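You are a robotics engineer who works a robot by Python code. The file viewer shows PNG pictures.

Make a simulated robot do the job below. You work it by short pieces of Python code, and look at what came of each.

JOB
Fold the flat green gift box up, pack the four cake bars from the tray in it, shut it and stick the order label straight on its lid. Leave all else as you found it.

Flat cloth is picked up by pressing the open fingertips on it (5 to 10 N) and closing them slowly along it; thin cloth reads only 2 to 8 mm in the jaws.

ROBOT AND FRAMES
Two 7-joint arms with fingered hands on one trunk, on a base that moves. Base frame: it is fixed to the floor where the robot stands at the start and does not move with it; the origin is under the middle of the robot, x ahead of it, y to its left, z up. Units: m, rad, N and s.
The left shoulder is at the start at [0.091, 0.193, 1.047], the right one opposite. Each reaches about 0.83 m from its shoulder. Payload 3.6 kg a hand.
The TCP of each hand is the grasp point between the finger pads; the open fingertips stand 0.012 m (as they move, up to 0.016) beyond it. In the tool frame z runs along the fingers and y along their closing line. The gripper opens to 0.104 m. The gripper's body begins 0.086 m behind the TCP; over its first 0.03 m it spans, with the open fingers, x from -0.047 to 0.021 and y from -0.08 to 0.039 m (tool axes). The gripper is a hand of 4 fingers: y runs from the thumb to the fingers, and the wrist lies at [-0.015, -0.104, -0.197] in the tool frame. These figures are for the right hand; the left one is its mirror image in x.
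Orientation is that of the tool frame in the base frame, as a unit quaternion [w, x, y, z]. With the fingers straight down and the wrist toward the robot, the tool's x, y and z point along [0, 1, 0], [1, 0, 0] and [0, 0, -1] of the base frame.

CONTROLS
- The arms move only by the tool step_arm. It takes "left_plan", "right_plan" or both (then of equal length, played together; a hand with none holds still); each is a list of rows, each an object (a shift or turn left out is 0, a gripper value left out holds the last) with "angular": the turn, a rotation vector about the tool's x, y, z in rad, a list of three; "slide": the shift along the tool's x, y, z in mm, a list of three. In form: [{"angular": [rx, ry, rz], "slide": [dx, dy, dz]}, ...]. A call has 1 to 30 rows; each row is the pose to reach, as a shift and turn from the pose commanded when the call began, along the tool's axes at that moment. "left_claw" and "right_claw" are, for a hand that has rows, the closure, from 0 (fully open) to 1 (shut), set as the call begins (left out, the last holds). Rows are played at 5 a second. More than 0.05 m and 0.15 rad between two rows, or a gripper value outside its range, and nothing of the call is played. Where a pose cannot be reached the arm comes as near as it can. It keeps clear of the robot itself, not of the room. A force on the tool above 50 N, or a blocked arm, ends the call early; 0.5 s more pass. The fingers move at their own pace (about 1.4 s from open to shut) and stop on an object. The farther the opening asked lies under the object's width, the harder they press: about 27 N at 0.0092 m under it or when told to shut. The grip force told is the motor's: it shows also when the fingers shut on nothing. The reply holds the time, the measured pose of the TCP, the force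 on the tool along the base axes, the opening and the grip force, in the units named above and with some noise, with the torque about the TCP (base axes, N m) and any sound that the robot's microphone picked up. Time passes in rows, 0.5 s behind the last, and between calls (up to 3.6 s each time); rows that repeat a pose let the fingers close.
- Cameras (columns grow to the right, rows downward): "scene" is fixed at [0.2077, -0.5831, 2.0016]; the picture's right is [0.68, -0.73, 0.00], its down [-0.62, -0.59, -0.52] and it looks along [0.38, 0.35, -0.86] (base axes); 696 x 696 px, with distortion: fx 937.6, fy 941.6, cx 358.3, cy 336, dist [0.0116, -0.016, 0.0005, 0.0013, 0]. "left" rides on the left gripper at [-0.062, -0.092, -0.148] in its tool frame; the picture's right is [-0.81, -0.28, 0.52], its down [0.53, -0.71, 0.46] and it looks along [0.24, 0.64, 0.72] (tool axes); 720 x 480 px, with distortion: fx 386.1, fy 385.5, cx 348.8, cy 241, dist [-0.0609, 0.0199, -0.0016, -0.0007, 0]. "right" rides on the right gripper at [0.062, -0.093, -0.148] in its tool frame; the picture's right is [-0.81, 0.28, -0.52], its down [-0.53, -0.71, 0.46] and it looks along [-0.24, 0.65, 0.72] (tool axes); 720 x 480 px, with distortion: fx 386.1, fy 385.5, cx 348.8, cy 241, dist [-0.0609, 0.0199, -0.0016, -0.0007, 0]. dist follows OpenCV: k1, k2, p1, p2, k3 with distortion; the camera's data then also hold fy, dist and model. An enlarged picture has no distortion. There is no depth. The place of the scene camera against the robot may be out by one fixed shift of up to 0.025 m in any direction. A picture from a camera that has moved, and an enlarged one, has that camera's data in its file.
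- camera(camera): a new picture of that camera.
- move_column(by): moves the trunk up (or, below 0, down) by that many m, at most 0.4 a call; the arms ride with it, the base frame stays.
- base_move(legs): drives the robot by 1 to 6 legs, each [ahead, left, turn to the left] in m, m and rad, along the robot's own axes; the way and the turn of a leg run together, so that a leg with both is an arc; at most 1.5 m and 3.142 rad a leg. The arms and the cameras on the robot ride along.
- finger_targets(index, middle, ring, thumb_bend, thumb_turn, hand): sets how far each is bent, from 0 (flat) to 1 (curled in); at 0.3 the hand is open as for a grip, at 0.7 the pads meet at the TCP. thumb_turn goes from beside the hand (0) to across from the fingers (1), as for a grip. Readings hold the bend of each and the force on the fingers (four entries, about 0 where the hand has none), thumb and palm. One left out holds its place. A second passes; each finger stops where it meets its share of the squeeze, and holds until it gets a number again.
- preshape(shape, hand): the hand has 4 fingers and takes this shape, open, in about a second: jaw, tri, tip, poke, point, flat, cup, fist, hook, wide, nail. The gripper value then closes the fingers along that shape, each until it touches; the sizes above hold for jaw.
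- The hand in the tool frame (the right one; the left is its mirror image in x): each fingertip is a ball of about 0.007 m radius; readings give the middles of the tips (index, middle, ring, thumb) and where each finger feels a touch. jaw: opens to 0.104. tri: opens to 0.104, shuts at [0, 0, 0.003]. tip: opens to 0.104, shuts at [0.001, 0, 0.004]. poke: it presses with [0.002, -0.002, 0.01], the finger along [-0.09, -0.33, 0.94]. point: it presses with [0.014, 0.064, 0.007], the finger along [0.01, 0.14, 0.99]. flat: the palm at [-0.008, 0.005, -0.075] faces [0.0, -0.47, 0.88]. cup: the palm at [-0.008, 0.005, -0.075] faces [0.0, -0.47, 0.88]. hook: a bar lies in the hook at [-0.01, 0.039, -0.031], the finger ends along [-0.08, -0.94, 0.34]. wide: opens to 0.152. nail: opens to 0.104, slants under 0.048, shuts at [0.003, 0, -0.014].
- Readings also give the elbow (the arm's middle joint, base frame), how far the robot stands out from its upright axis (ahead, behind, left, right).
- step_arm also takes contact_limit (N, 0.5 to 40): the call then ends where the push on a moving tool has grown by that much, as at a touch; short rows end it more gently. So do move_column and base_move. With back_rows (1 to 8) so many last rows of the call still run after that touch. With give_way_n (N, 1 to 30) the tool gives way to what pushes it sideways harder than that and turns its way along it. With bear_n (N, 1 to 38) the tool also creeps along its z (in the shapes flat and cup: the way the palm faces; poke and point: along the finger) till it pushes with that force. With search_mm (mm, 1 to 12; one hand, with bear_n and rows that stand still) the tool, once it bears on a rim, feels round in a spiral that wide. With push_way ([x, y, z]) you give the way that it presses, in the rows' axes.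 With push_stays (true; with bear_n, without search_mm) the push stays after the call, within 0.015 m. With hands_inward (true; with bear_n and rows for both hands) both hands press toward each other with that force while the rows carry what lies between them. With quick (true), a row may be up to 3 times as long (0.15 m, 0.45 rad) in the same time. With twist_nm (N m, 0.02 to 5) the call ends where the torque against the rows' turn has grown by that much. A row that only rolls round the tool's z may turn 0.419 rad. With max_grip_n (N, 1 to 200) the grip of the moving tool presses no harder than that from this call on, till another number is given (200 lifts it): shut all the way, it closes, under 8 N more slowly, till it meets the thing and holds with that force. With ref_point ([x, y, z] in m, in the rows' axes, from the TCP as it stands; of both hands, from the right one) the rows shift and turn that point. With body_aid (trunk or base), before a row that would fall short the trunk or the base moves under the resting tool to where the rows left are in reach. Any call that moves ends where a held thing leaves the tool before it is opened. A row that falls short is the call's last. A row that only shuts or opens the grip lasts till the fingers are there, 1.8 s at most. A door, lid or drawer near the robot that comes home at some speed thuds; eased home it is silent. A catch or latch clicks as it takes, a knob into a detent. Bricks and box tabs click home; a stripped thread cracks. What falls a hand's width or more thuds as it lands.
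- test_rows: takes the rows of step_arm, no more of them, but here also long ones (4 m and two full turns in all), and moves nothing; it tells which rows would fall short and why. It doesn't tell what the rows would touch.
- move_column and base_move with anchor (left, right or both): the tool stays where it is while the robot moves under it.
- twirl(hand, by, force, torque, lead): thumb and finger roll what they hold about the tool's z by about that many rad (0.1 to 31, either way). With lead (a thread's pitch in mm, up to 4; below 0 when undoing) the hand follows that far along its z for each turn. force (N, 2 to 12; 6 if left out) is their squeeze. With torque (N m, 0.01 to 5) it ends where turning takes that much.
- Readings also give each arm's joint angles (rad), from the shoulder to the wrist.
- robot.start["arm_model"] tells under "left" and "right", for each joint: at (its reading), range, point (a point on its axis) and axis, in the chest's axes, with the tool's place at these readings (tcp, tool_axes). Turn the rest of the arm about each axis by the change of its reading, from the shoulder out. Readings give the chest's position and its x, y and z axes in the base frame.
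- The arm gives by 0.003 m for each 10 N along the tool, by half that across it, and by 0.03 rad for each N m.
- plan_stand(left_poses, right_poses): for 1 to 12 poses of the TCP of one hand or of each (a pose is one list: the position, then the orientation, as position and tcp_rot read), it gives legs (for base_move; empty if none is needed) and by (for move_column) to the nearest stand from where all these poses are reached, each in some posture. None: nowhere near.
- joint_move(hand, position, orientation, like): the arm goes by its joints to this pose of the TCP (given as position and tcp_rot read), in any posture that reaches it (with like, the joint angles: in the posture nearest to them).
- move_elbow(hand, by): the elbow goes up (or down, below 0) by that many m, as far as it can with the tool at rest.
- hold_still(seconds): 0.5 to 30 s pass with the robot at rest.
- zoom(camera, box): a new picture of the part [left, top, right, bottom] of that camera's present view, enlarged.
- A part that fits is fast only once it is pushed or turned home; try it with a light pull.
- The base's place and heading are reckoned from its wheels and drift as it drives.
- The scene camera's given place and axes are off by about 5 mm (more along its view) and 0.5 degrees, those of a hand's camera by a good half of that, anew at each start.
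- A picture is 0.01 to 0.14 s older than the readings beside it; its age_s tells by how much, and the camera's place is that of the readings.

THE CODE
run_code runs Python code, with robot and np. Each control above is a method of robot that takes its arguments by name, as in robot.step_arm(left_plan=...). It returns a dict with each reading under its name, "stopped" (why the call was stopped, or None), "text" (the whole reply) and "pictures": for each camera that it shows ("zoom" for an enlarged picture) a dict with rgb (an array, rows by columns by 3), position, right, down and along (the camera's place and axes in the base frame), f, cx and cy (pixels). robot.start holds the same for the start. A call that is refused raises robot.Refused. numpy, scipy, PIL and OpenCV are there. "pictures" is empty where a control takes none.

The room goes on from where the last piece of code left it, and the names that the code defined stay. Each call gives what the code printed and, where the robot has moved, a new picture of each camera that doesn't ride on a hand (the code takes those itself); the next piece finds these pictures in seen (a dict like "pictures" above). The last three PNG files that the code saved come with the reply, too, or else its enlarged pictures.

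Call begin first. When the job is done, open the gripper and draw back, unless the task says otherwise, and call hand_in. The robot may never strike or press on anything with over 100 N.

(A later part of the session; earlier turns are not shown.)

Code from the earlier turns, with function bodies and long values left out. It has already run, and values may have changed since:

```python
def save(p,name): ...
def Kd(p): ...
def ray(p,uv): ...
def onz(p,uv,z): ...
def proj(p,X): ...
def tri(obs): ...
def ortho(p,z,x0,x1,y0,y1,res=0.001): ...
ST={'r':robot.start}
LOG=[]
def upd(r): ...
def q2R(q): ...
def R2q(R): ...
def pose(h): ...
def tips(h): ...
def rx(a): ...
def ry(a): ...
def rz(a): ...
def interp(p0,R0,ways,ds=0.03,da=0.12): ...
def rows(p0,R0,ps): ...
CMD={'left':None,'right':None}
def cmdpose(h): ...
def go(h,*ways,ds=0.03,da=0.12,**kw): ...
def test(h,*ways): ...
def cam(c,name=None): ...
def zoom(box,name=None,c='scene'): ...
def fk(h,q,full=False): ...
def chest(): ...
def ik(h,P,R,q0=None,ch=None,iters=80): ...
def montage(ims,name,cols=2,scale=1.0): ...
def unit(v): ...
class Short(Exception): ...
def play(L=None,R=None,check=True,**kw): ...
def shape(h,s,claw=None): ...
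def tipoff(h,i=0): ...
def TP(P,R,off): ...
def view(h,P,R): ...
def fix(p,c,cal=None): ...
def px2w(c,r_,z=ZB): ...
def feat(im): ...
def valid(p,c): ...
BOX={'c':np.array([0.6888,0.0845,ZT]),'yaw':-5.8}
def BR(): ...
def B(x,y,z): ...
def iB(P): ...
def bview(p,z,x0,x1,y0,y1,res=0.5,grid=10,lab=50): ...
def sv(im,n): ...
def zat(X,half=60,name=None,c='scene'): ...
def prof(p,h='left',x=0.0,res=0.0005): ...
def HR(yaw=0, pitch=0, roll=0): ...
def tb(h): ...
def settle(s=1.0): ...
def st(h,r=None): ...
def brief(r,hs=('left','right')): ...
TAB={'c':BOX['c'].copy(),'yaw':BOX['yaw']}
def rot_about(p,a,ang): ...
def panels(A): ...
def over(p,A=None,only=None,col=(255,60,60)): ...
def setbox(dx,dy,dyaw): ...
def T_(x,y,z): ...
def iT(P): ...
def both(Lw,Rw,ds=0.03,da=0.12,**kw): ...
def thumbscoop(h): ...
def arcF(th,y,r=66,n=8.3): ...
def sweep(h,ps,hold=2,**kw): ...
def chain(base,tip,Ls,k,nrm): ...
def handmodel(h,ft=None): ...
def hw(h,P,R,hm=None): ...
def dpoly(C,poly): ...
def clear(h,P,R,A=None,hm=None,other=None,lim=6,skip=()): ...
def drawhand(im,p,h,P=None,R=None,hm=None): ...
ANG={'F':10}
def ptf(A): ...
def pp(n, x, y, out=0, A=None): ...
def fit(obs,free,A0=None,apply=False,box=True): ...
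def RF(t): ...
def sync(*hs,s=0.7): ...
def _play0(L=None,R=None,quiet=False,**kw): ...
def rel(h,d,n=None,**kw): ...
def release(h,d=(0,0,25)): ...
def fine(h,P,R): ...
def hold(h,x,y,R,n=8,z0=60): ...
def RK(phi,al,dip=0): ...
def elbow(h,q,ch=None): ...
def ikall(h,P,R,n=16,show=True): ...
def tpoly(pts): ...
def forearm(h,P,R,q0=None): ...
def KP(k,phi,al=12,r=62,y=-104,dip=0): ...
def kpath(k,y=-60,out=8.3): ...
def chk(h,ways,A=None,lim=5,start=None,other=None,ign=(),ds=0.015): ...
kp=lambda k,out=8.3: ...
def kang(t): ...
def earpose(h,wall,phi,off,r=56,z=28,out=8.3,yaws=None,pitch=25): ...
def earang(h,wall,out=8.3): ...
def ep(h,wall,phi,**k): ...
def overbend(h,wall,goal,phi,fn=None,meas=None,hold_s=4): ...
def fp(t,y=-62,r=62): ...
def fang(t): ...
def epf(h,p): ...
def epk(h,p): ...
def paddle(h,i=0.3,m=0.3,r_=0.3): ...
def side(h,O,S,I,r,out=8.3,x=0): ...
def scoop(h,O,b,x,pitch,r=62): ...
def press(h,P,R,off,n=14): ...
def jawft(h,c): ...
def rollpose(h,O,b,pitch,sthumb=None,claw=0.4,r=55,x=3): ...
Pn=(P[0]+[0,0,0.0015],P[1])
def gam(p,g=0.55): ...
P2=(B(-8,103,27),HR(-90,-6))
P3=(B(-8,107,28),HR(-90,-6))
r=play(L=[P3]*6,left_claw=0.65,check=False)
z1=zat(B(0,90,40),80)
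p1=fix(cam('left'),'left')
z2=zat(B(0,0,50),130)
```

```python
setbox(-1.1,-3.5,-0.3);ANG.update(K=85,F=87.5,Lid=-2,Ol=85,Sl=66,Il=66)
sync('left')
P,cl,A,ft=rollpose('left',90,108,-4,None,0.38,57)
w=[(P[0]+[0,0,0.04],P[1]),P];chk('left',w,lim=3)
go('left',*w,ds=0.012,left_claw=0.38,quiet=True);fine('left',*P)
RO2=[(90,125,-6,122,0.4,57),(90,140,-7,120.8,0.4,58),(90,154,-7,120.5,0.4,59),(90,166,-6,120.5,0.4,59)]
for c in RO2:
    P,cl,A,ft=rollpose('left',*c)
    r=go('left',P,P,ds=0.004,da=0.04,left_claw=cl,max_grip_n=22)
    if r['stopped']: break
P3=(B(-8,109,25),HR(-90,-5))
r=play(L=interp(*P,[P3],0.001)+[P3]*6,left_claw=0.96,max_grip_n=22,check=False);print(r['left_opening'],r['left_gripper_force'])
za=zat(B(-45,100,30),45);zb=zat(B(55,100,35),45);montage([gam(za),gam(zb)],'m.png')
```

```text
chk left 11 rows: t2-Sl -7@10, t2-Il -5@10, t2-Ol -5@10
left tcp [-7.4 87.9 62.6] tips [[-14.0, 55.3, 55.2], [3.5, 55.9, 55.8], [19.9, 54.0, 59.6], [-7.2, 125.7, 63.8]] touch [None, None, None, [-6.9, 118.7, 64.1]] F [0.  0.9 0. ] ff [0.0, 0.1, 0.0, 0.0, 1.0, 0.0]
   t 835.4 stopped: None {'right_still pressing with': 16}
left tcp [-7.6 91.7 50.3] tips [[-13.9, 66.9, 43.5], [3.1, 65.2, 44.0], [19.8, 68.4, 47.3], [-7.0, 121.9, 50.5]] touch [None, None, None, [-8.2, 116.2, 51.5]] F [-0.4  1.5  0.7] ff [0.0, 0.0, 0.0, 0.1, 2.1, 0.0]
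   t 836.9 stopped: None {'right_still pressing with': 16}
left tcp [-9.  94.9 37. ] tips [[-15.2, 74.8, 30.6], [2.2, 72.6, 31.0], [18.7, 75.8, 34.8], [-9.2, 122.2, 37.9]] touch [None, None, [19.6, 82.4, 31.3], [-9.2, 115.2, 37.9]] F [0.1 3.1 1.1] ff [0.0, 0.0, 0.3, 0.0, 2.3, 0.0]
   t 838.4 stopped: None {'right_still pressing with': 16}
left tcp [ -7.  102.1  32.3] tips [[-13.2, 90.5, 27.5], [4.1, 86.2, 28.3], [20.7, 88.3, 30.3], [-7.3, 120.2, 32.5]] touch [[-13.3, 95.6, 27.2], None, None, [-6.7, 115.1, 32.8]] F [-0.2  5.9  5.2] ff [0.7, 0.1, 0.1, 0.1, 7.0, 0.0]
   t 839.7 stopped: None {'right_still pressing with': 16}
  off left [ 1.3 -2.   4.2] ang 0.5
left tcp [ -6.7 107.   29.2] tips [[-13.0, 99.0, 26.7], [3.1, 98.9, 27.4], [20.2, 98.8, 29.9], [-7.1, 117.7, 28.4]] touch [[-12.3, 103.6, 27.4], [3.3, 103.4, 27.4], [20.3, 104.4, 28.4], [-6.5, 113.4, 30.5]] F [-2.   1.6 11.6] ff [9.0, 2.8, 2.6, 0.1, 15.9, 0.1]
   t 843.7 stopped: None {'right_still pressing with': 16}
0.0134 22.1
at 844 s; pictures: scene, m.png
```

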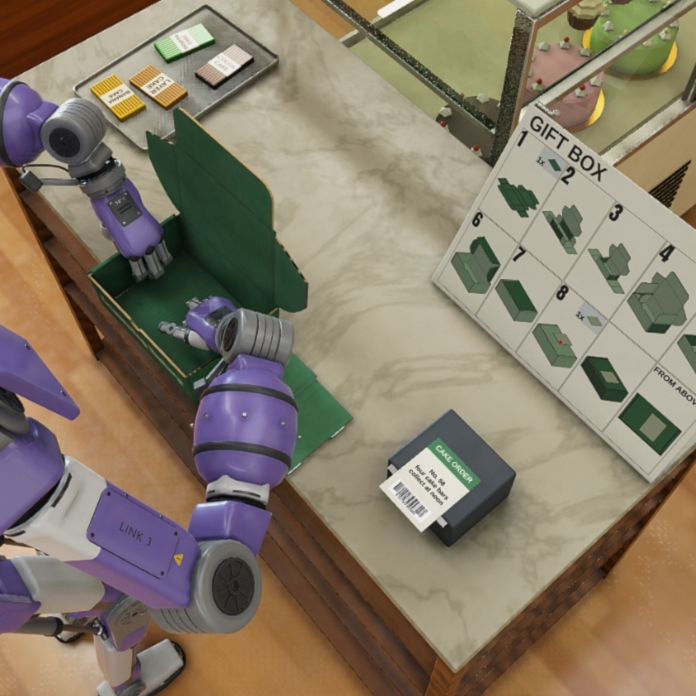

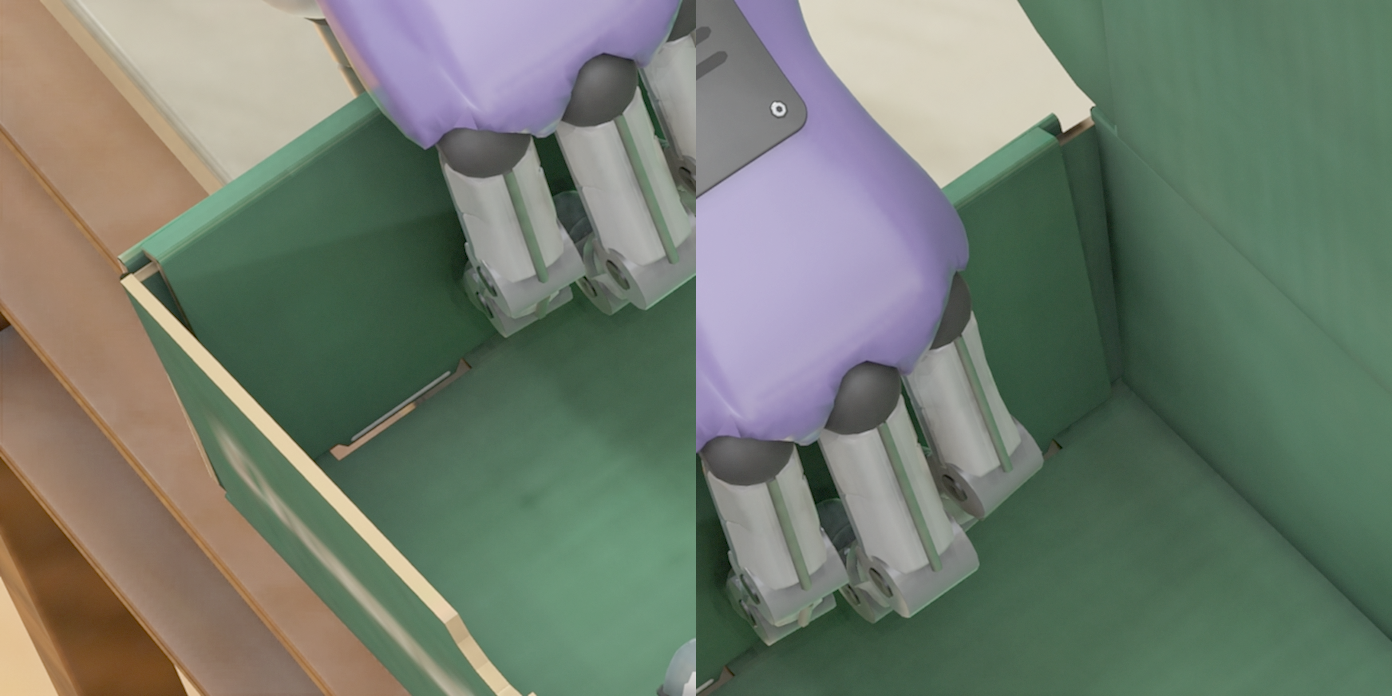

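```python
ANG.update(Ol=90,Sl=90,Il=90)
release('right',(0,0,30))
go('right',(B(-25,-80,150),HR(70,5)),quiet=True)
shape('right','point');sync('right',s=1.5);oi=tipoff('right',0)
for yaw,pit in((35,5),(45,10),(25,0)):
    R=HR(yaw,pit);print(yaw,clear('right',*TP(B(-53,107,88),R,oi),lim=12),forearm('right',*TP(B(-53,107,88),R,oi)))
```

```text
off right [-1.3 -2.7 -9.3] ang 2.8
right point [[0.0126, 0.0593, 0.0027], [-0.0103, -0.0085, -0.053], [-0.0251, -0.0111, -0.0596], [0.0192, 0.0327, -0.027]] [0.29, 0.97, 0.97, 1.0, 0.62]
35 [('f02', 'EFl', 3.9), ('f02', 'Ol', 1.4), ('f02', 'Sl', -0.0), ('f02', 'Il', 0.1)] ('ik 0.000 m 0.15', {}, 'elbow', array([-301., -231.,  114.]))
45 [('f02', 'EFl', 3.9), ('f02', 'Ol', 1.4), ('f02', 'Sl', -0.0), ('f02', 'Il', 0.1)] ('ik 0.000 m 0.13', {}, 'elbow', array([-268., -293.,  129.]))
25 [('f02', 'EFl', 3.9), ('f02', 'Ol', 1.4), ('f02', 'Sl', -0.0), ('f02', 'Il', 0.1)] ('ik 0.000 m 0.19', {}, 'elbow', array([-351., -156.,  117.]))
at 850 s; pictures: scene
```

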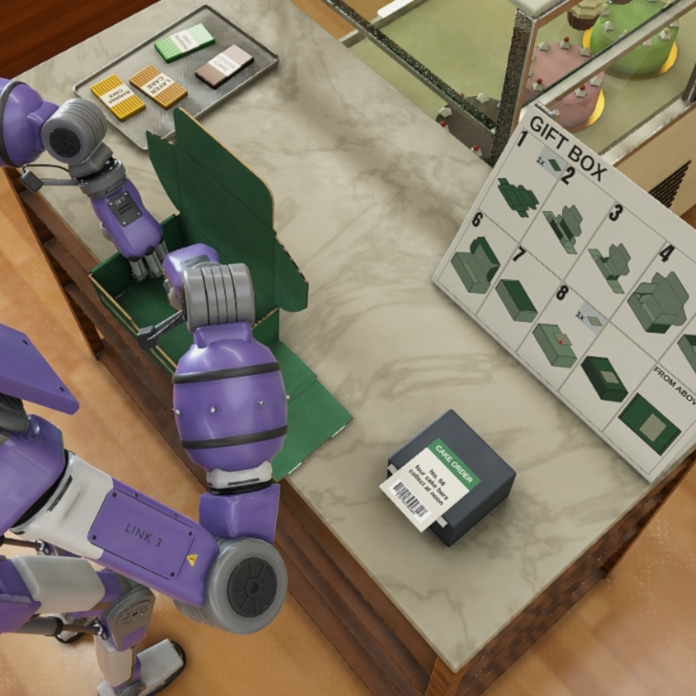

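```python
R=HR(38,15)
w=[TP(B(-52,40,125),R,oi),TP(B(-50,106,100),R,oi)];chk('right',w,lim=8)
go('right',*w,ds=0.015,quiet=True);fine('right',*w[-1]);settle(0.5);st('right')
r=go('right',TP(B(-50,106,84),R,oi),ds=0.0015,contact_limit=3)
za=zat(B(-45,100,30),45)
r=play(R=[cmdpose('right')]*12,bear_n=9);st('left')
print([k for k in r if k not in robot.start])
zb=zat(B(-45,100,30),45);montage([gam(za),gam(zb)],'m.png');sv(gam(cam('right'),0.7),'b.png')
```

```text
chk right 13 rows: ik-err -19@8
Traceback (most recent call last):
  File "code87", line 3, in <module>
    go('right',*w,ds=0.015,quiet=True);fine('right',*w[-1]);settle(0.5);st('right')
    ~~^^^^^^^^^^^^^^^^^^^^^^^^^^^^^^^^
  File "code6", line 62, in go
    return play(**{h[0].upper():ps},**kw)
  File "code13", line 10, in play
    if 'every row is in reach' not in t: raise Short(t)
                                         ^^^^^^^^^^^^^^
Short: right hand would fall short: row 4, 5, 6, 7, 8, 9, 10, 11 (row 4: joint 4 at its end (1 is at the shoulder); short by 0.007 m and 0.035 rad; another posture of the arm reaches the last pose; with body_aid the robot looks for a place from which the rows are in reach)
right fingertips at the last pose, as now bent (base frame): [[0.514, 0.211, 0.941], [0.461, 0.147, 0.983], [0.466, 0.132, 0.986], [0.482, 0.195, 0.963]]
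at 850 s; pictures: scene
```

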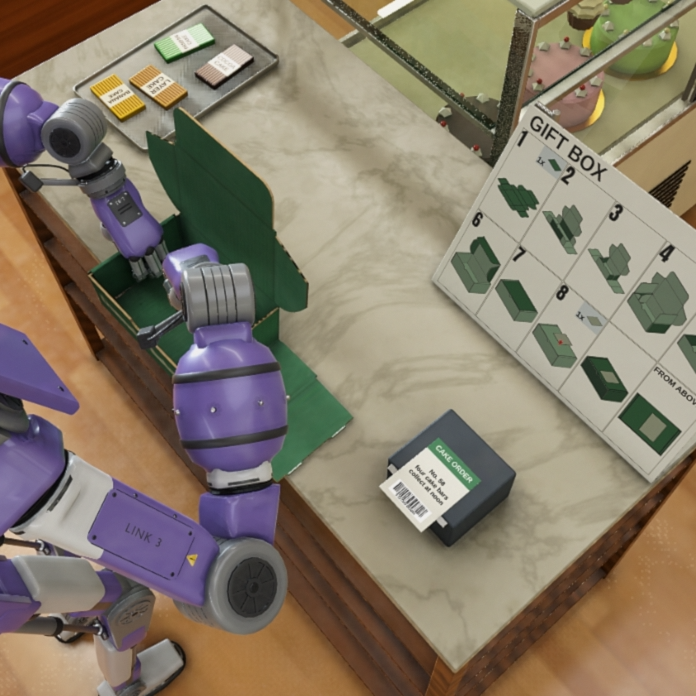

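```python
R=HR(50,24)
w=[TP(B(-20,-20,118),HR(65,20),oi),TP(B(-50,50,108),R,oi),TP(B(-50,106,100),R,oi)];chk('right',w+[TP(B(-50,106,89),R,oi)],lim=8)
go('right',*w,ds=0.015,quiet=True);fine('right',*w[-1]);settle(0.5);st('right')
r=go('right',TP(B(-50,106,84),R,oi),ds=0.0015,contact_limit=3)
za=zat(B(-45,100,30),45)
p,Rm=pose('right')
r=play(R=[(p,Rm)]*12,bear_n=9,push_way=[float(v) for v in Rm.T@[0,0,-1]]);st('left')
print([k for k in r if k not in robot.start])
zb=zat(B(-45,100,30),45);montage([gam(za),gam(zb)],'m.png');sv(gam(cam('right'),0.7),'b.png')
```

```text
chk right 15 rows: f02-EFl 5@14, f02-Ol 3@14, f02-Sl 1@14, f02-Il 1@14
right tcp [-77.   56.7  79.4] tips [[-51.0, 107.1, 101.1], [-88.6, 27.0, 129.3], [-80.9, 14.8, 131.9], [-80.2, 81.8, 116.1]] touch None F [ 0.1 -0.2 -0.2] ff [0.1, 0.1, 0.1, 0.0, 0.1, 0.1]
right tcp [-77.   58.8  62.7] tips [[-50.7, 111.1, 89.7], [-88.6, 29.1, 112.7], [-80.8, 17.0, 115.3], [-80.3, 84.0, 99.4]] touch None F [-0.5  0.7 -0.5] ff [0.1, 0.0, 0.0, 0.1, 0.0, 0.0]
   t 858.3 stopped: None 
right tcp [-78.2  63.1  51.1] tips [[-52.3, 116.9, 78.8], [-90.1, 32.7, 100.6], [-82.2, 20.6, 103.1], [-82.0, 87.7, 88.1]] touch [[-52.7, 112.4, 79.1], [-77.0, 47.8, 78.8], None, None] F [0.8 2.5 6. ] ff [7.0, 3.9, 0.0, 0.0, 0.0, 0.0]
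   t 861.2 stopped: None 
left tcp [ -7.5 106.3  26.7] tips [[-13.3, 98.6, 23.7], [4.2, 99.2, 26.1], [20.2, 98.5, 27.3], [-5.8, 117.3, 25.8]] touch [[-13.5, 103.6, 23.5], [4.5, 102.6, 26.9], [20.4, 103.9, 27.7], [-6.4, 112.4, 25.1]] F [-2.2 -1.1  9.4] ff [4.9, 7.9, 2.6, 0.0, 14.6, 0.0]
['left_mean force', 'left_touch', 'right_mean force', 'right_touch', "right joints allow a turn about the tool's z of"]
at 861 s; pictures: scene, m.png, b.png
```

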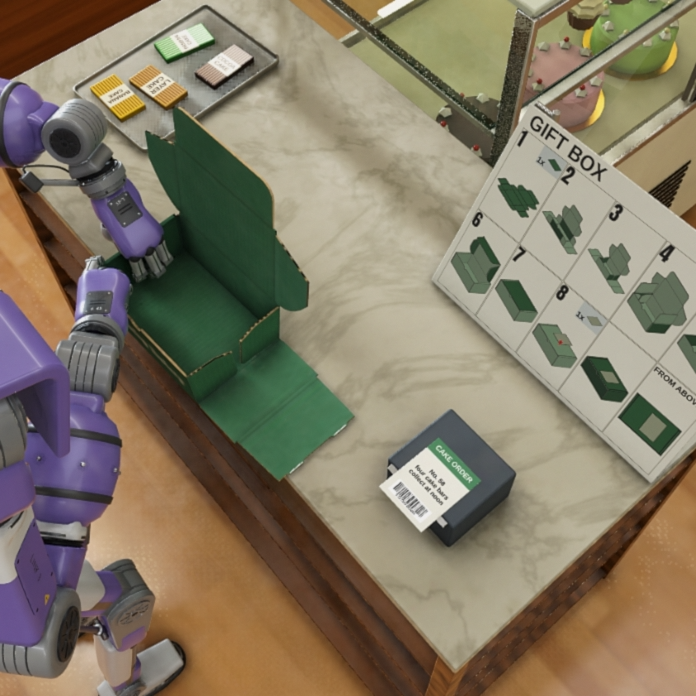

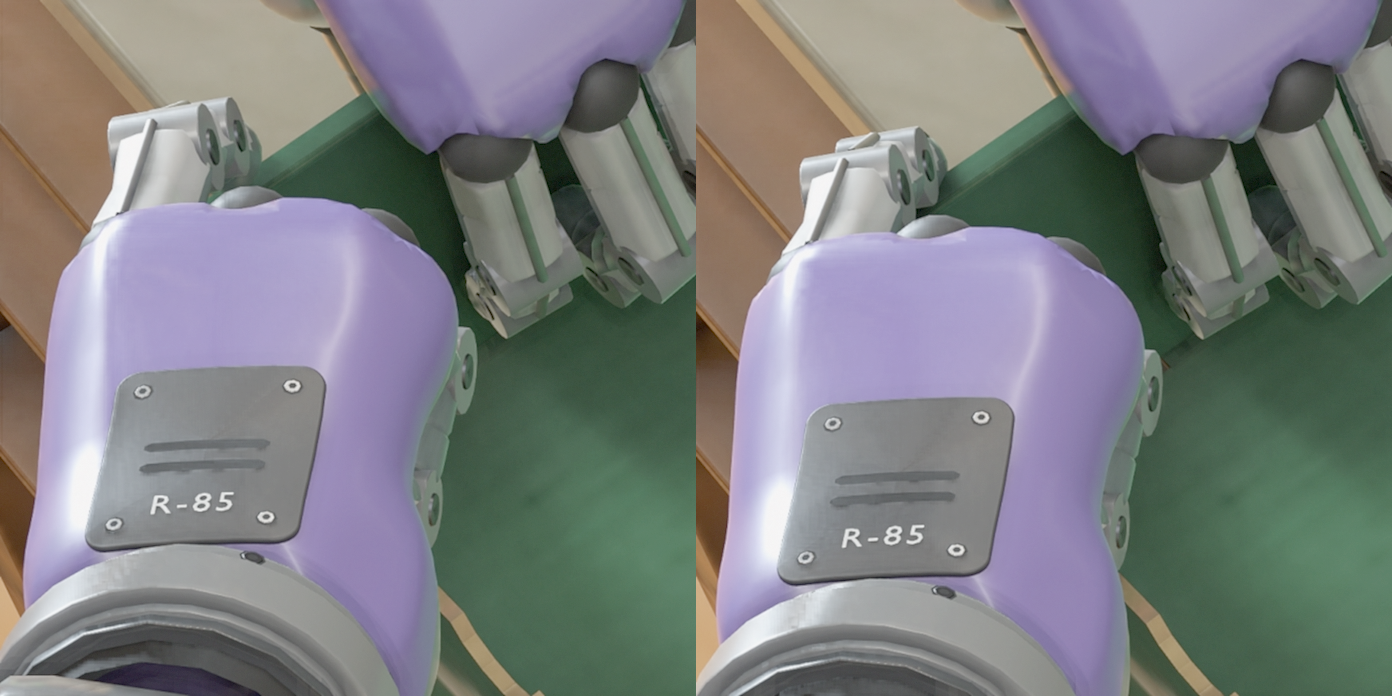

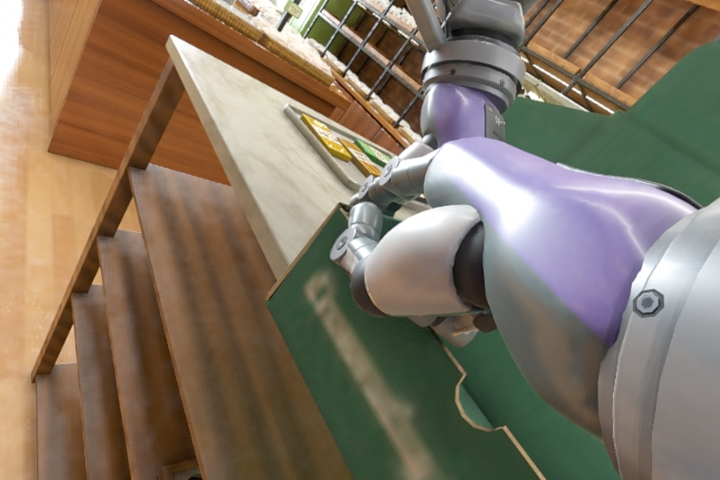

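```python
CMD['right']=None
rel('right',(0,2,30),quiet=True,ds=0.01);sync('right')
go('right',TP(B(-20,-20,118),HR(65,20),oi),TP(B(-10,-120,130),HR(65,20),oi),quiet=True)
za=zat(B(-45,100,30),45)
r=play(L=[P3]*6,left_claw=0.8,check=False);print(r['left_opening'])
zb=zat(B(-45,100,30),45);montage([gam(za),gam(zb)],'m.png')
```

```text
off right [ 1.  -3.1 -4.2] ang 0.8
left tcp [ -8.  107.1  28.1] tips [[-13.9, 91.2, 22.6], [3.7, 91.2, 23.5], [18.8, 94.1, 25.7], [-8.7, 122.0, 27.1]] touch [[-14.0, 97.5, 22.5], None, None, [-7.3, 115.4, 26.6]] F [-0.  -0.4  0.5] ff [0.9, 0.1, 0.0, 0.1, 1.0, 0.1]
   t 869.2 stopped: None 
0.019
at 869 s; pictures: scene, m.png
```

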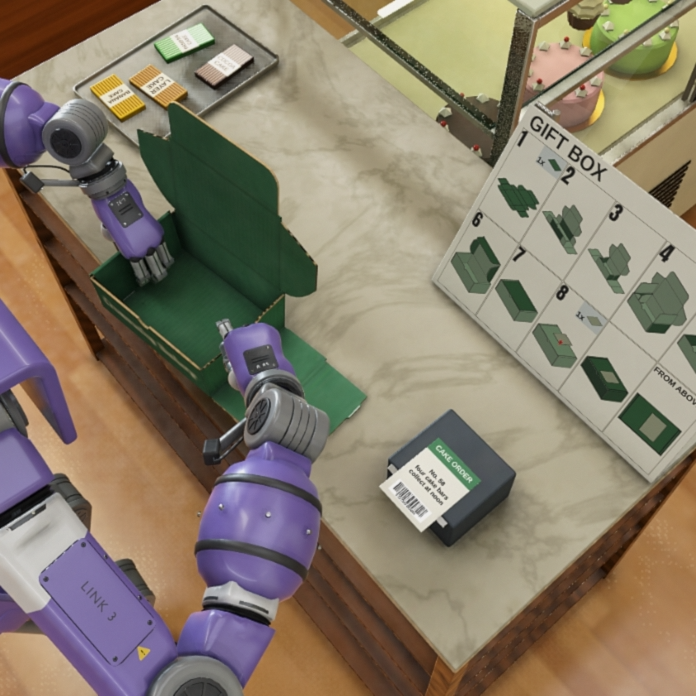

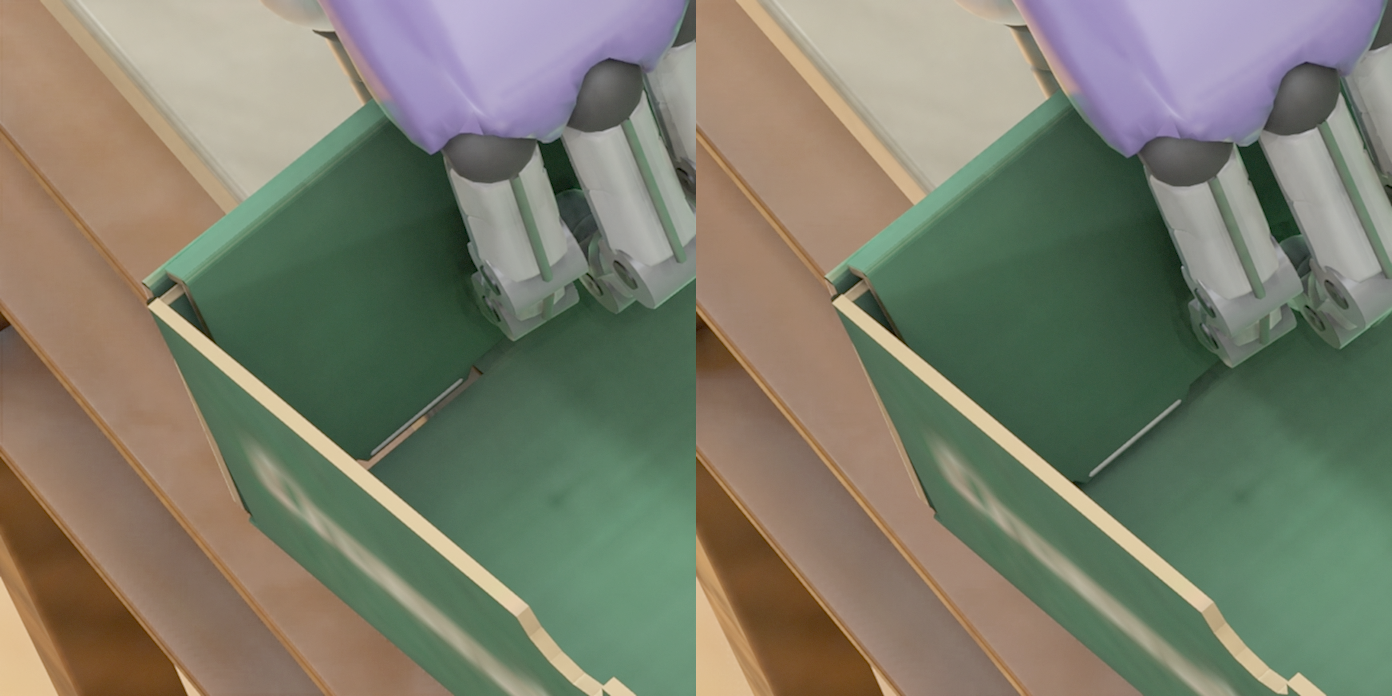

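```python
r=play(L=[P3]*6,left_claw=0.5,check=False,quiet=True)
go('left',(B(-8,104,70),HR(-90,-3)),ds=0.01,left_claw=0.4,quiet=True)
go('left',(B(-8,104,125),HR(-90,0)),(B(-20,170,140),HR(-80,10)),ds=0.012,quiet=True)
go('right',TP(B(-40,-260,130),HR(55,20),oi),quiet=True)
shape('left','tip',0.5);sync(s=1.2);print(ST['r']['left_fingertips'])
ANG.update(Ol=85,Sl=66,Il=70)
z2=zat(B(0,0,50),130);sv(over(dict(z2,rgb=gam(z2,0.7))),'a.png')
```

```text
left tip [[0.0001, 0.0329, 0.0034], [0.0086, -0.0026, -0.0479], [0.0251, -0.0068, -0.0551], [-0.0002, -0.0344, 0.0029]] [0.5, 0.93, 0.95, 0.5, 1.0]
[[0.0001, 0.0329, 0.0034], [0.0086, -0.0026, -0.0479], [0.0251, -0.0068, -0.0551], [-0.0002, -0.0344, 0.0029]]
at 882 s; pictures: scene, a.png
```

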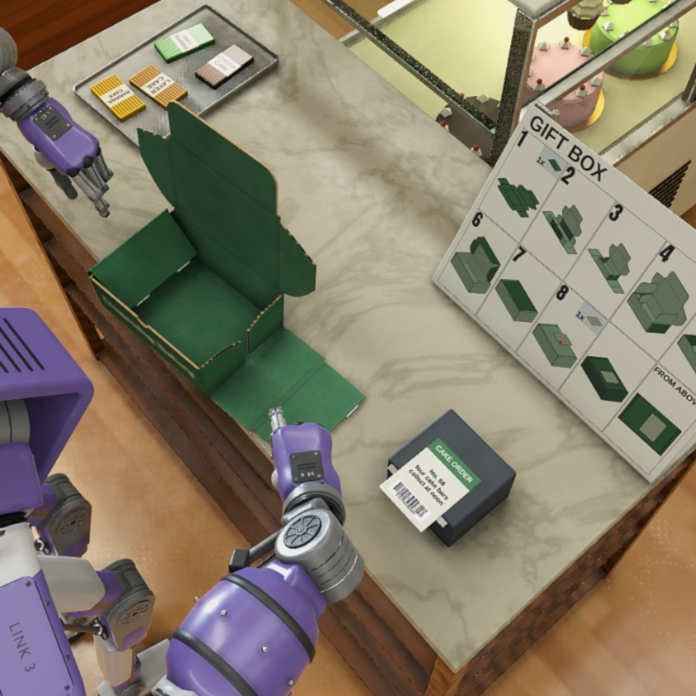

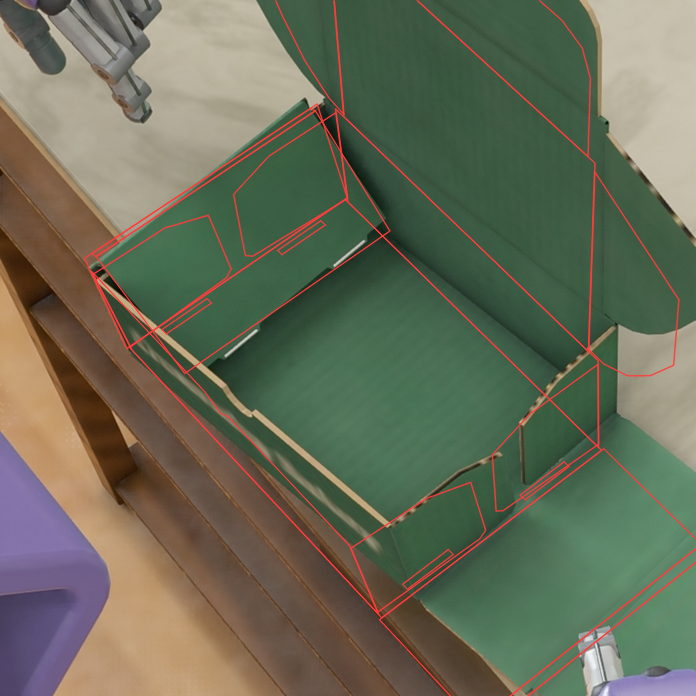

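```python
fit([(z2,(325,99),'K',152,109.5),(z2,(100,275),'F',-151.5,109.5),(z2,(389,526),'F',-151.5,-109.5),(z2,(616,325),'K',152,-109.5),(z2,(618,415),'base',73.5,-112),(z2,(422,601),'base',-75,-112),(z2,(307,100),'Ol',75,190.5),(z2,(89,267),'Ol',-75,190.5),(z2,(384,223),'Il',68,272),(z2,(607,121),'Lid',295,-102),(z2,(501,454),'EFr',-133,-178.5),(z2,(522,424),'EKr',133,-178.5)],['K','F','Ol','Il','Lid','EFr','EKr'],apply=True)
print('box in table frame',iT(BOX['c']),BOX['yaw']-TAB['yaw'])
sv(over(dict(z2,rgb=gam(z2,0.7))),'a.png')
def tipft(h,c):
    f=jawft(h,c);m=1 if h=='left' else -1;f[0,0]=0;f[1]=[0.0086*m,-0.0026,-0.0479];f[2]=[0.025*m,-0.0068,-0.055];return f
for z_,y_,c,b in((90,92,0.45,136),(70,92,0.45,136),(62,95,0.55,140),(58,101,0.75,160),(56,109,0.92,180),(52,109,0.92,180)):
    print(z_,clear('left',B(-5,y_,z_),HR(-90,0),dict(ANG,Ol=88,Sl=b/2-3,Il=b/2+3),handmodel('left',tipft('left',c)),lim=5))
```

```text
box [9.7 2.  5.6] {'K': 84.0, 'F': 88.4, 'Ol': 86.9, 'Il': 73.7, 'Lid': -0.5, 'EFr': 87.6, 'EKr': 89.4} res mm [-0.3 -0.4 -0.6  1.3  1.3 -0.5  0.2 -0.6  0.1  0.1 -2.5 -0.8 -0.2 -0.7  1.1  1.  -0.  -1.3  1.2  1.7 -0.   0.  -0.2  0.3]
box in table frame [-121.0675    4.557     0.    ] 7.756463792066805
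90 []
70 []
62 [('t2', 'Ol', 3.9)]
58 [('t2', 'EFl', 4.1), ('t2', 'Ol', -0.3)]
56 [('f02', 'EFl', 3.9), ('t2', 'EFl', 3.2), ('t2', 'Ol', -1.1), ('f11', 'Sl', 1.8), ('f12', 'Sl', 2.3), ('f02', 'Il', 2.2), ('f11', 'Il', 1.8), ('f12', 'Il', 2.3), ('t2', 'Il', 4.9)]
52 [('f02', 'EFl', 3.9), ('t2', 'EFl', 3.2), ('f11', 'Ol', 4.4), ('f12', 'Ol', 4.9), ('t2', 'Ol', -1.0), ('f11', 'Sl', -1.0), ('f12', 'Sl', -0.5), ('f21', 'Sl', 3.0), ('f22', 'Sl', 3.5), ('f02', 'Il', 2.0), ('f11', 'Il', -1.0), ('f12', 'Il', -0.5), ('f21', 'Il', 3.0), ('f22', 'Il', 3.5)]
at 882 s; pictures: a.png
```

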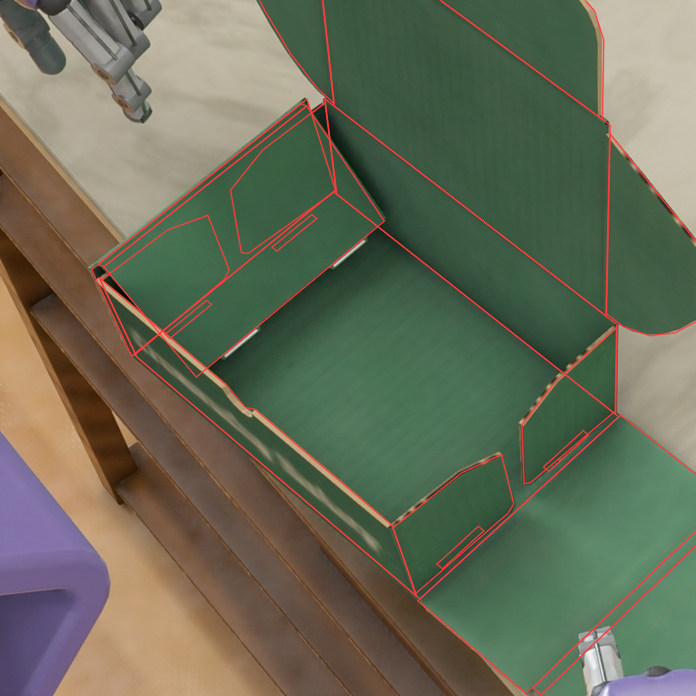

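```python
Rl=HR(-90,0)
go('left',(B(-5,97,120),Rl),(B(-5,96,95),Rl),ds=0.015,left_claw=0.45,quiet=True);fine('left',B(-5,96,95),Rl)
go('left',(B(-5,96,60),Rl),ds=0.006)
go('left',*[(B(-5,100,59),Rl)]*2,left_claw=0.68,ds=0.002,max_grip_n=10)
go('left',*[(B(-5,105,59),Rl)]*2,left_claw=0.8,ds=0.002)
r=go('left',*[(B(-5,109,59),Rl)]*4,left_claw=0.97,ds=0.002);print(r['left_opening'],r['left_gripper_force'])
za=zat(B(0,100,35),70);sv(gam(za),'a.png')
```

```text
left tcp [-6.9 95.8 61.2] tips [[-6.9, 59.6, 56.9], [1.6, 98.1, 109.1], [18.0, 102.3, 116.4], [-7.3, 132.0, 57.8]] touch None F [ 0.3 -0.7  0.4] ff [0.1, 0.1, 0.0, 0.0, 0.0, 0.0]
   t 886.7 stopped: None 
left tcp [-6.1 98.8 60.3] tips [[-7.3, 77.0, 57.0], [2.8, 100.9, 109.7], [19.0, 105.8, 117.0], [-6.0, 122.3, 58.1]] touch [[-6.8, 82.0, 53.2], None, None, [-5.5, 116.0, 58.9]] F [-0.2  0.   0.2] ff [0.8, 0.0, 0.0, 0.0, 1.1, 0.1]
   t 887.9 stopped: None 
left tcp [ -7.3 103.9  59.2] tips [[-8.3, 90.6, 54.8], [0.0, 107.0, 115.1], [17.1, 108.8, 121.4], [-7.6, 117.9, 57.3]] touch [[-8.2, 96.4, 54.3], None, None, [-6.7, 111.1, 57.5]] F [ 0.1 -0.4  0.4] ff [1.2, 0.1, 0.0, 0.1, 0.7, 0.0]
   t 889.6 stopped: None 
left tcp [ -6.4 109.3  59.2] tips [[-7.6, 100.1, 56.1], [0.9, 111.0, 117.0], [18.7, 112.8, 125.7], [-7.3, 120.2, 57.8]] touch [[-7.2, 104.1, 56.3], None, None, [-6.5, 113.4, 56.6]] F [-0.   0.3 -0. ] ff [6.6, 0.1, 0.1, 0.0, 6.4, 0.1]
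   t 890.7 stopped: None 
0.0121 9.8
at 891 s; pictures: scene, a.png
```

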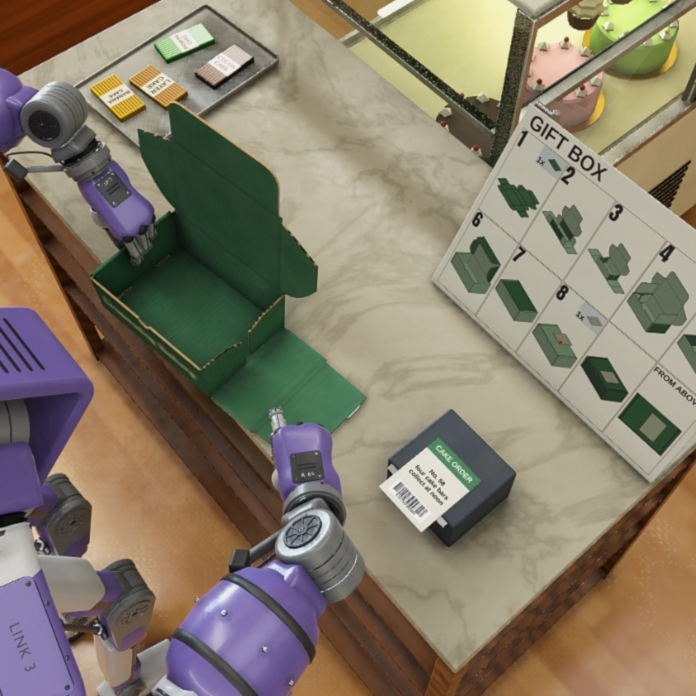

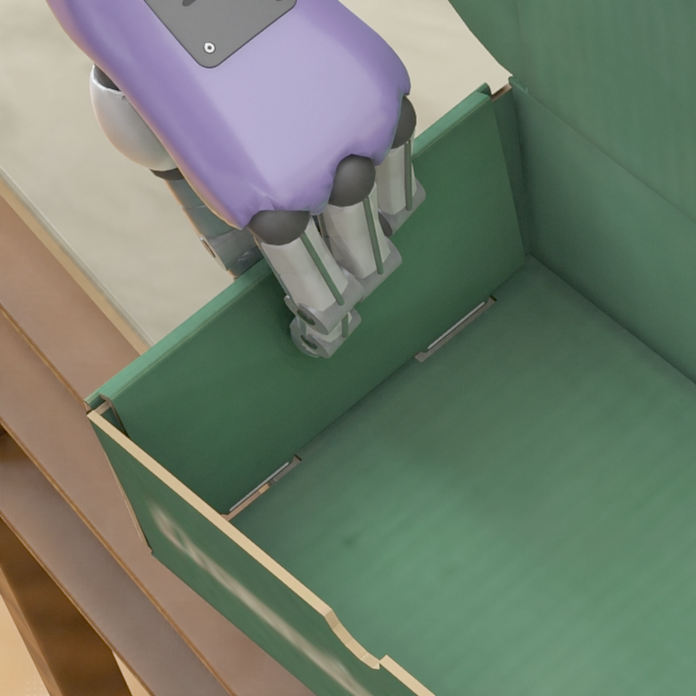

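```python
r=go('left',(B(-5,109,42),Rl),ds=0.0015,contact_limit=10);print([k for k in r if k not in robot.start])
za=zat(B(0,100,35),70)
r=play(L=[cmdpose('left')]*12,bear_n=20);print([k for k in r if k not in robot.start]);print(r['left_fingertips'])
zb=zat(B(0,100,35),70);montage([gam(za),gam(zb)],'m.png')
```

```text
left tcp [ -5.7 108.5  57. ] tips [[-6.9, 99.3, 53.9], [2.1, 110.1, 115.9], [19.4, 112.0, 123.5], [-4.9, 120.7, 55.1]] touch [[-7.4, 104.3, 54.2], None, None, [-6.5, 113.8, 55.1]] F [-0.4  1.2  3. ] ff [7.1, 0.0, 0.0, 0.1, 7.6, 0.0]
   t 892.7 stopped: stopped in row 8 (left hand): the force on the tool changed by as much as was asked; the commanded pose now li 
['left_touch', "left joints allow a turn about the tool's z of", 'stopped in row 8 (left hand)']
left tcp [ -6.4 107.6  50.3] tips [[-6.7, 99.5, 48.3], [1.3, 109.2, 112.0], [18.4, 111.7, 116.8], [-5.6, 119.8, 48.3]] touch [[-7.6, 104.1, 48.2], [2.9, 107.1, 83.7], None, [-6.2, 113.3, 48.1]] F [-0.4  1.3 15.6] ff [7.2, 8.7, 0.0, 0.1, 11.2, 0.1]
   t 895.3 stopped: None 
['left_mean force', 'left_touch', 'right_mean force', "left joints allow a turn about the tool's z of"]
[[-0.0003, 0.0081, 0.002], [0.0081, -0.0013, -0.0617], [0.0252, -0.0038, -0.0664], [0.0008, -0.0122, 0.002]]
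at 895 s; pictures: scene, m.png
```

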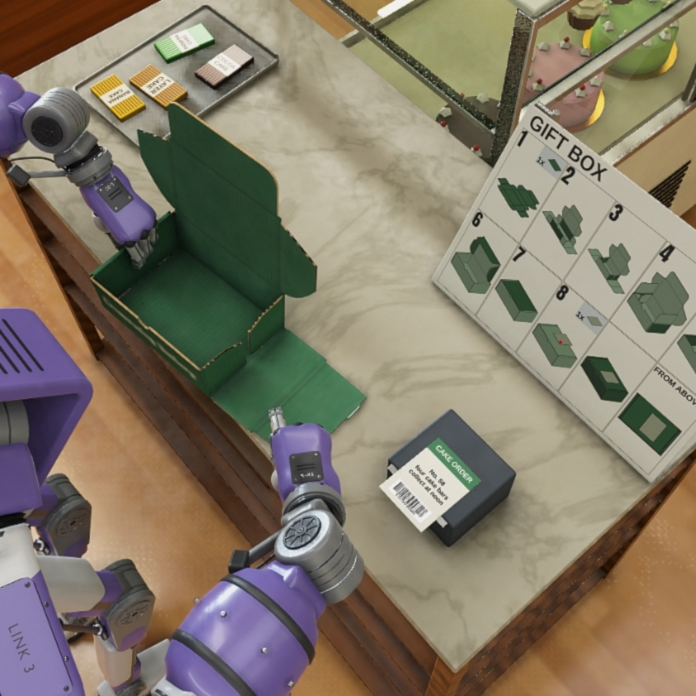

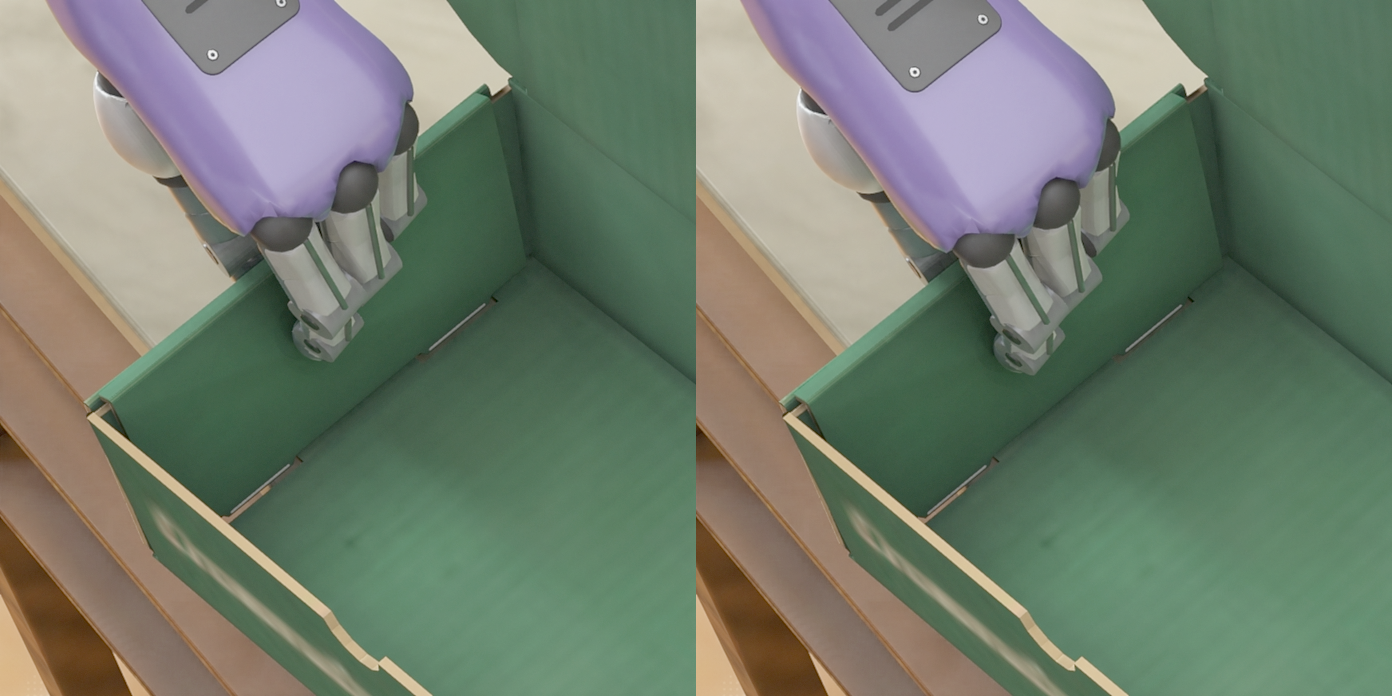

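```python
za=zat(B(39,106,3),25)
r=play(L=[cmdpose('left')]*15,bear_n=27,push_stays=True);print([k for k in r if k not in robot.start])
r=settle(4);st('left');print([k for k in r if k not in robot.start])
zb=zat(B(39,106,3),25);zc=zat(B(-70,108,75),25);zd=zat(B(70,108,75),25);montage([gam(za),gam(zb),gam(zc),gam(zd)],'m.png')
```

```text
left tcp [ -6.8 107.   47.5] tips [[-8.5, 99.9, 45.6], [0.4, 109.0, 109.3], [17.8, 110.9, 114.1], [-7.4, 119.6, 44.8]] touch [[-8.9, 105.3, 45.3], [2.0, 107.5, 82.0], None, [-7.7, 114.3, 43.7]] F [-1.9  0.7 25.8] ff [6.6, 16.0, 0.1, 0.0, 11.7, 0.0]
   t 898.5 stopped: None {'left_still pressing with': 27, 'heard': 'click, click'}
SOUND ['heard: click, click']
['left_mean force', 'left_still pressing with', 'left_touch', 'right_mean force', "left joints allow a turn about the tool's z of", 'heard']
left tcp [ -6.7 107.   47.5] tips [[-8.4, 99.9, 45.6], [0.5, 109.0, 109.3], [17.9, 110.9, 114.1], [-7.3, 119.6, 44.8]] touch [[-8.9, 104.6, 45.8], [2.3, 107.5, 81.4], None, [-7.2, 114.6, 44.4]] F [-2.2  0.4 26. ] ff [6.6, 16.0, 0.0, 0.0, 11.6, 0.0]
['left_mean force', 'left_still pressing with', 'left_touch', 'right_mean force']
at 903 s; pictures: scene, m.png
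```

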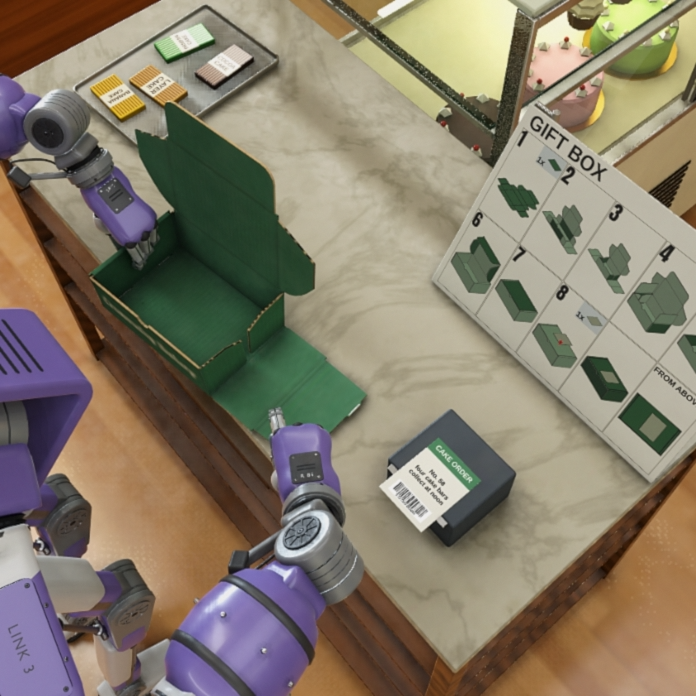

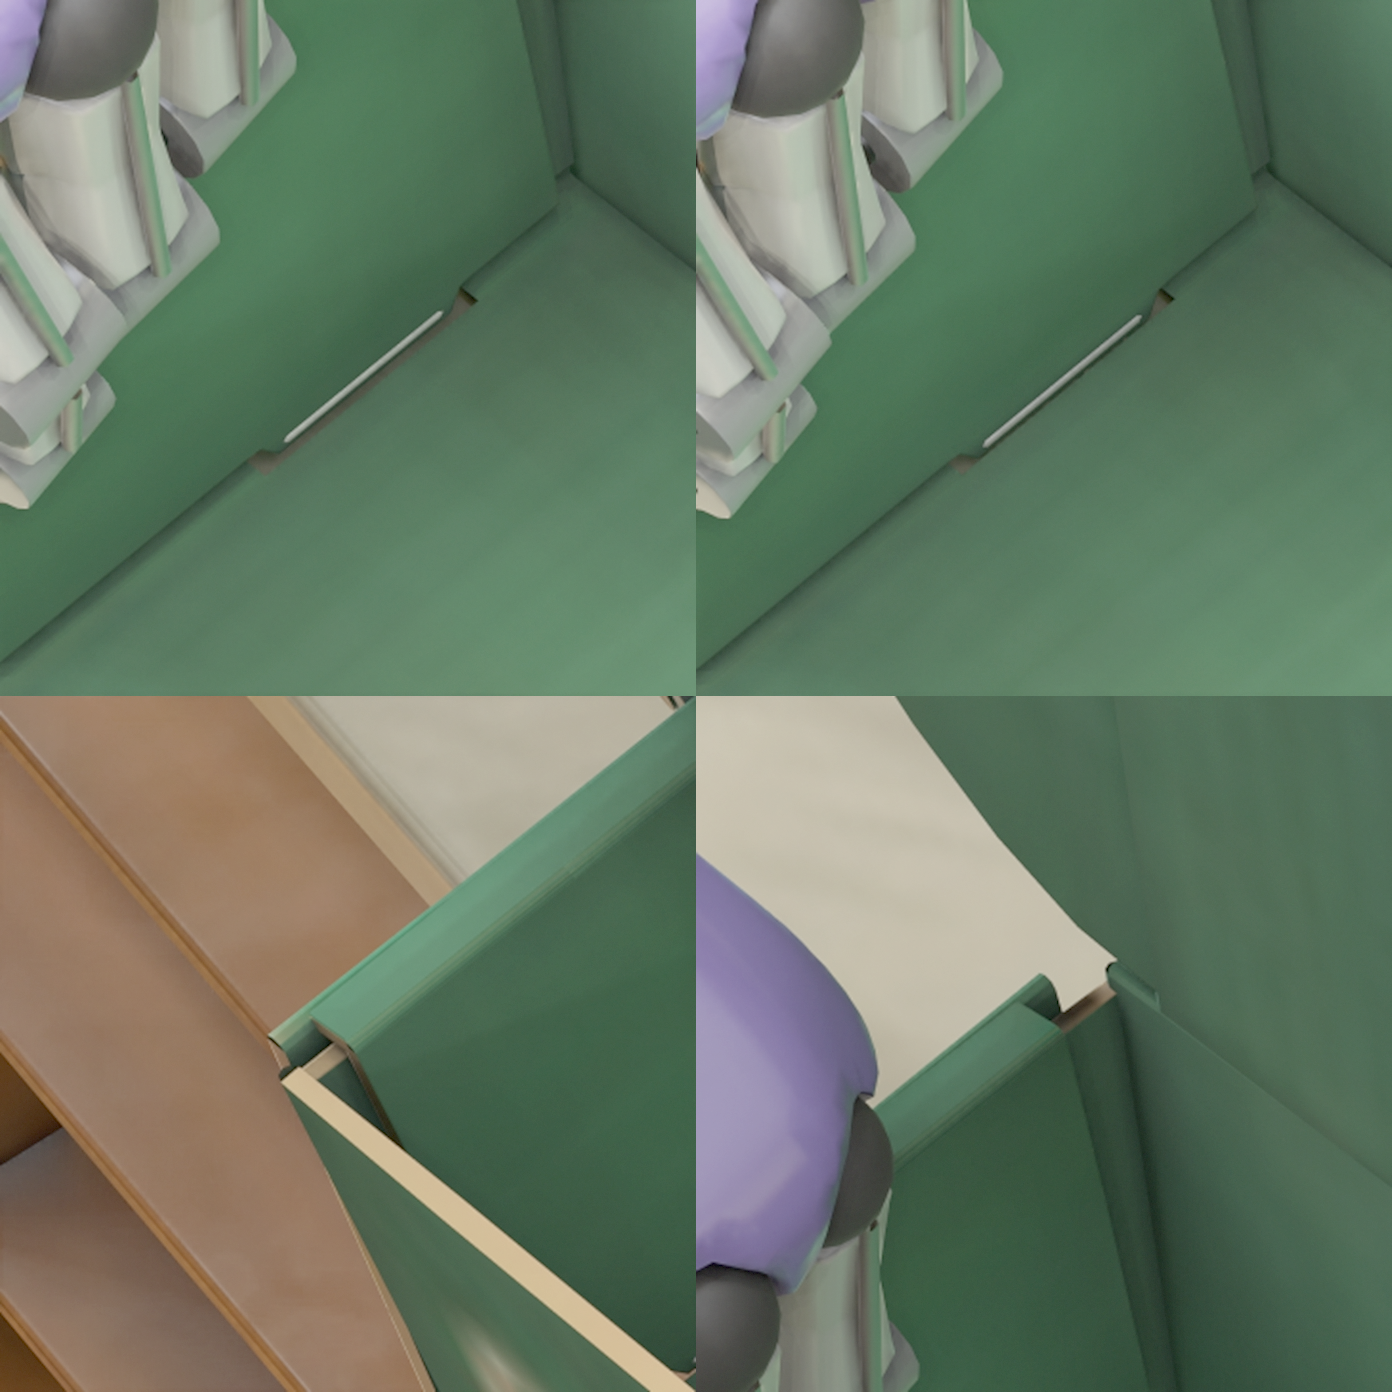

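```python
CMD['left']=None
r=play(L=[cmdpose('left')]*4,left_claw=0.7,check=False)
release('left',(0,0,25))
go('left',(B(-8,109,120),HR(-90,0)),quiet=True)
shape('left','jaw',0.6);sync('left')
ANG.update(Ol=90,Sl=90,Il=90,EFl=90,EKl=90)
z2=zat(B(0,0,50),130);sv(over(dict(z2,rgb=gam(z2,0.7))),'a.png')
```

```text
off left [  0.6   1.4 -10.8] ang 0.8
left tcp [ -6.  108.4  36.7] tips [[-5.6, 85.3, 32.7], [3.1, 110.4, 83.4], [18.8, 115.7, 91.7], [-6.7, 131.9, 33.7]] touch [None, [-0.2, 116.6, 79.1], None, [-5.6, 125.4, 33.5]] F [-0.4 -0.1  7.8] ff [0.0, 3.6, 0.1, 0.0, 0.7, 0.1]
   t 904.8 stopped: None 
  off left [ -1.8   0.5 -12.8] ang 0.9
left jaw [[-0.0056, 0.0272, 0.0041], [0.0104, 0.028, 0.004], [0.0262, 0.029, -0.0001], [0.0, -0.0288, 0.0031]] [0.54, 0.54, 0.54, 0.54, 1.0]
at 912 s; pictures: scene, a.png
```

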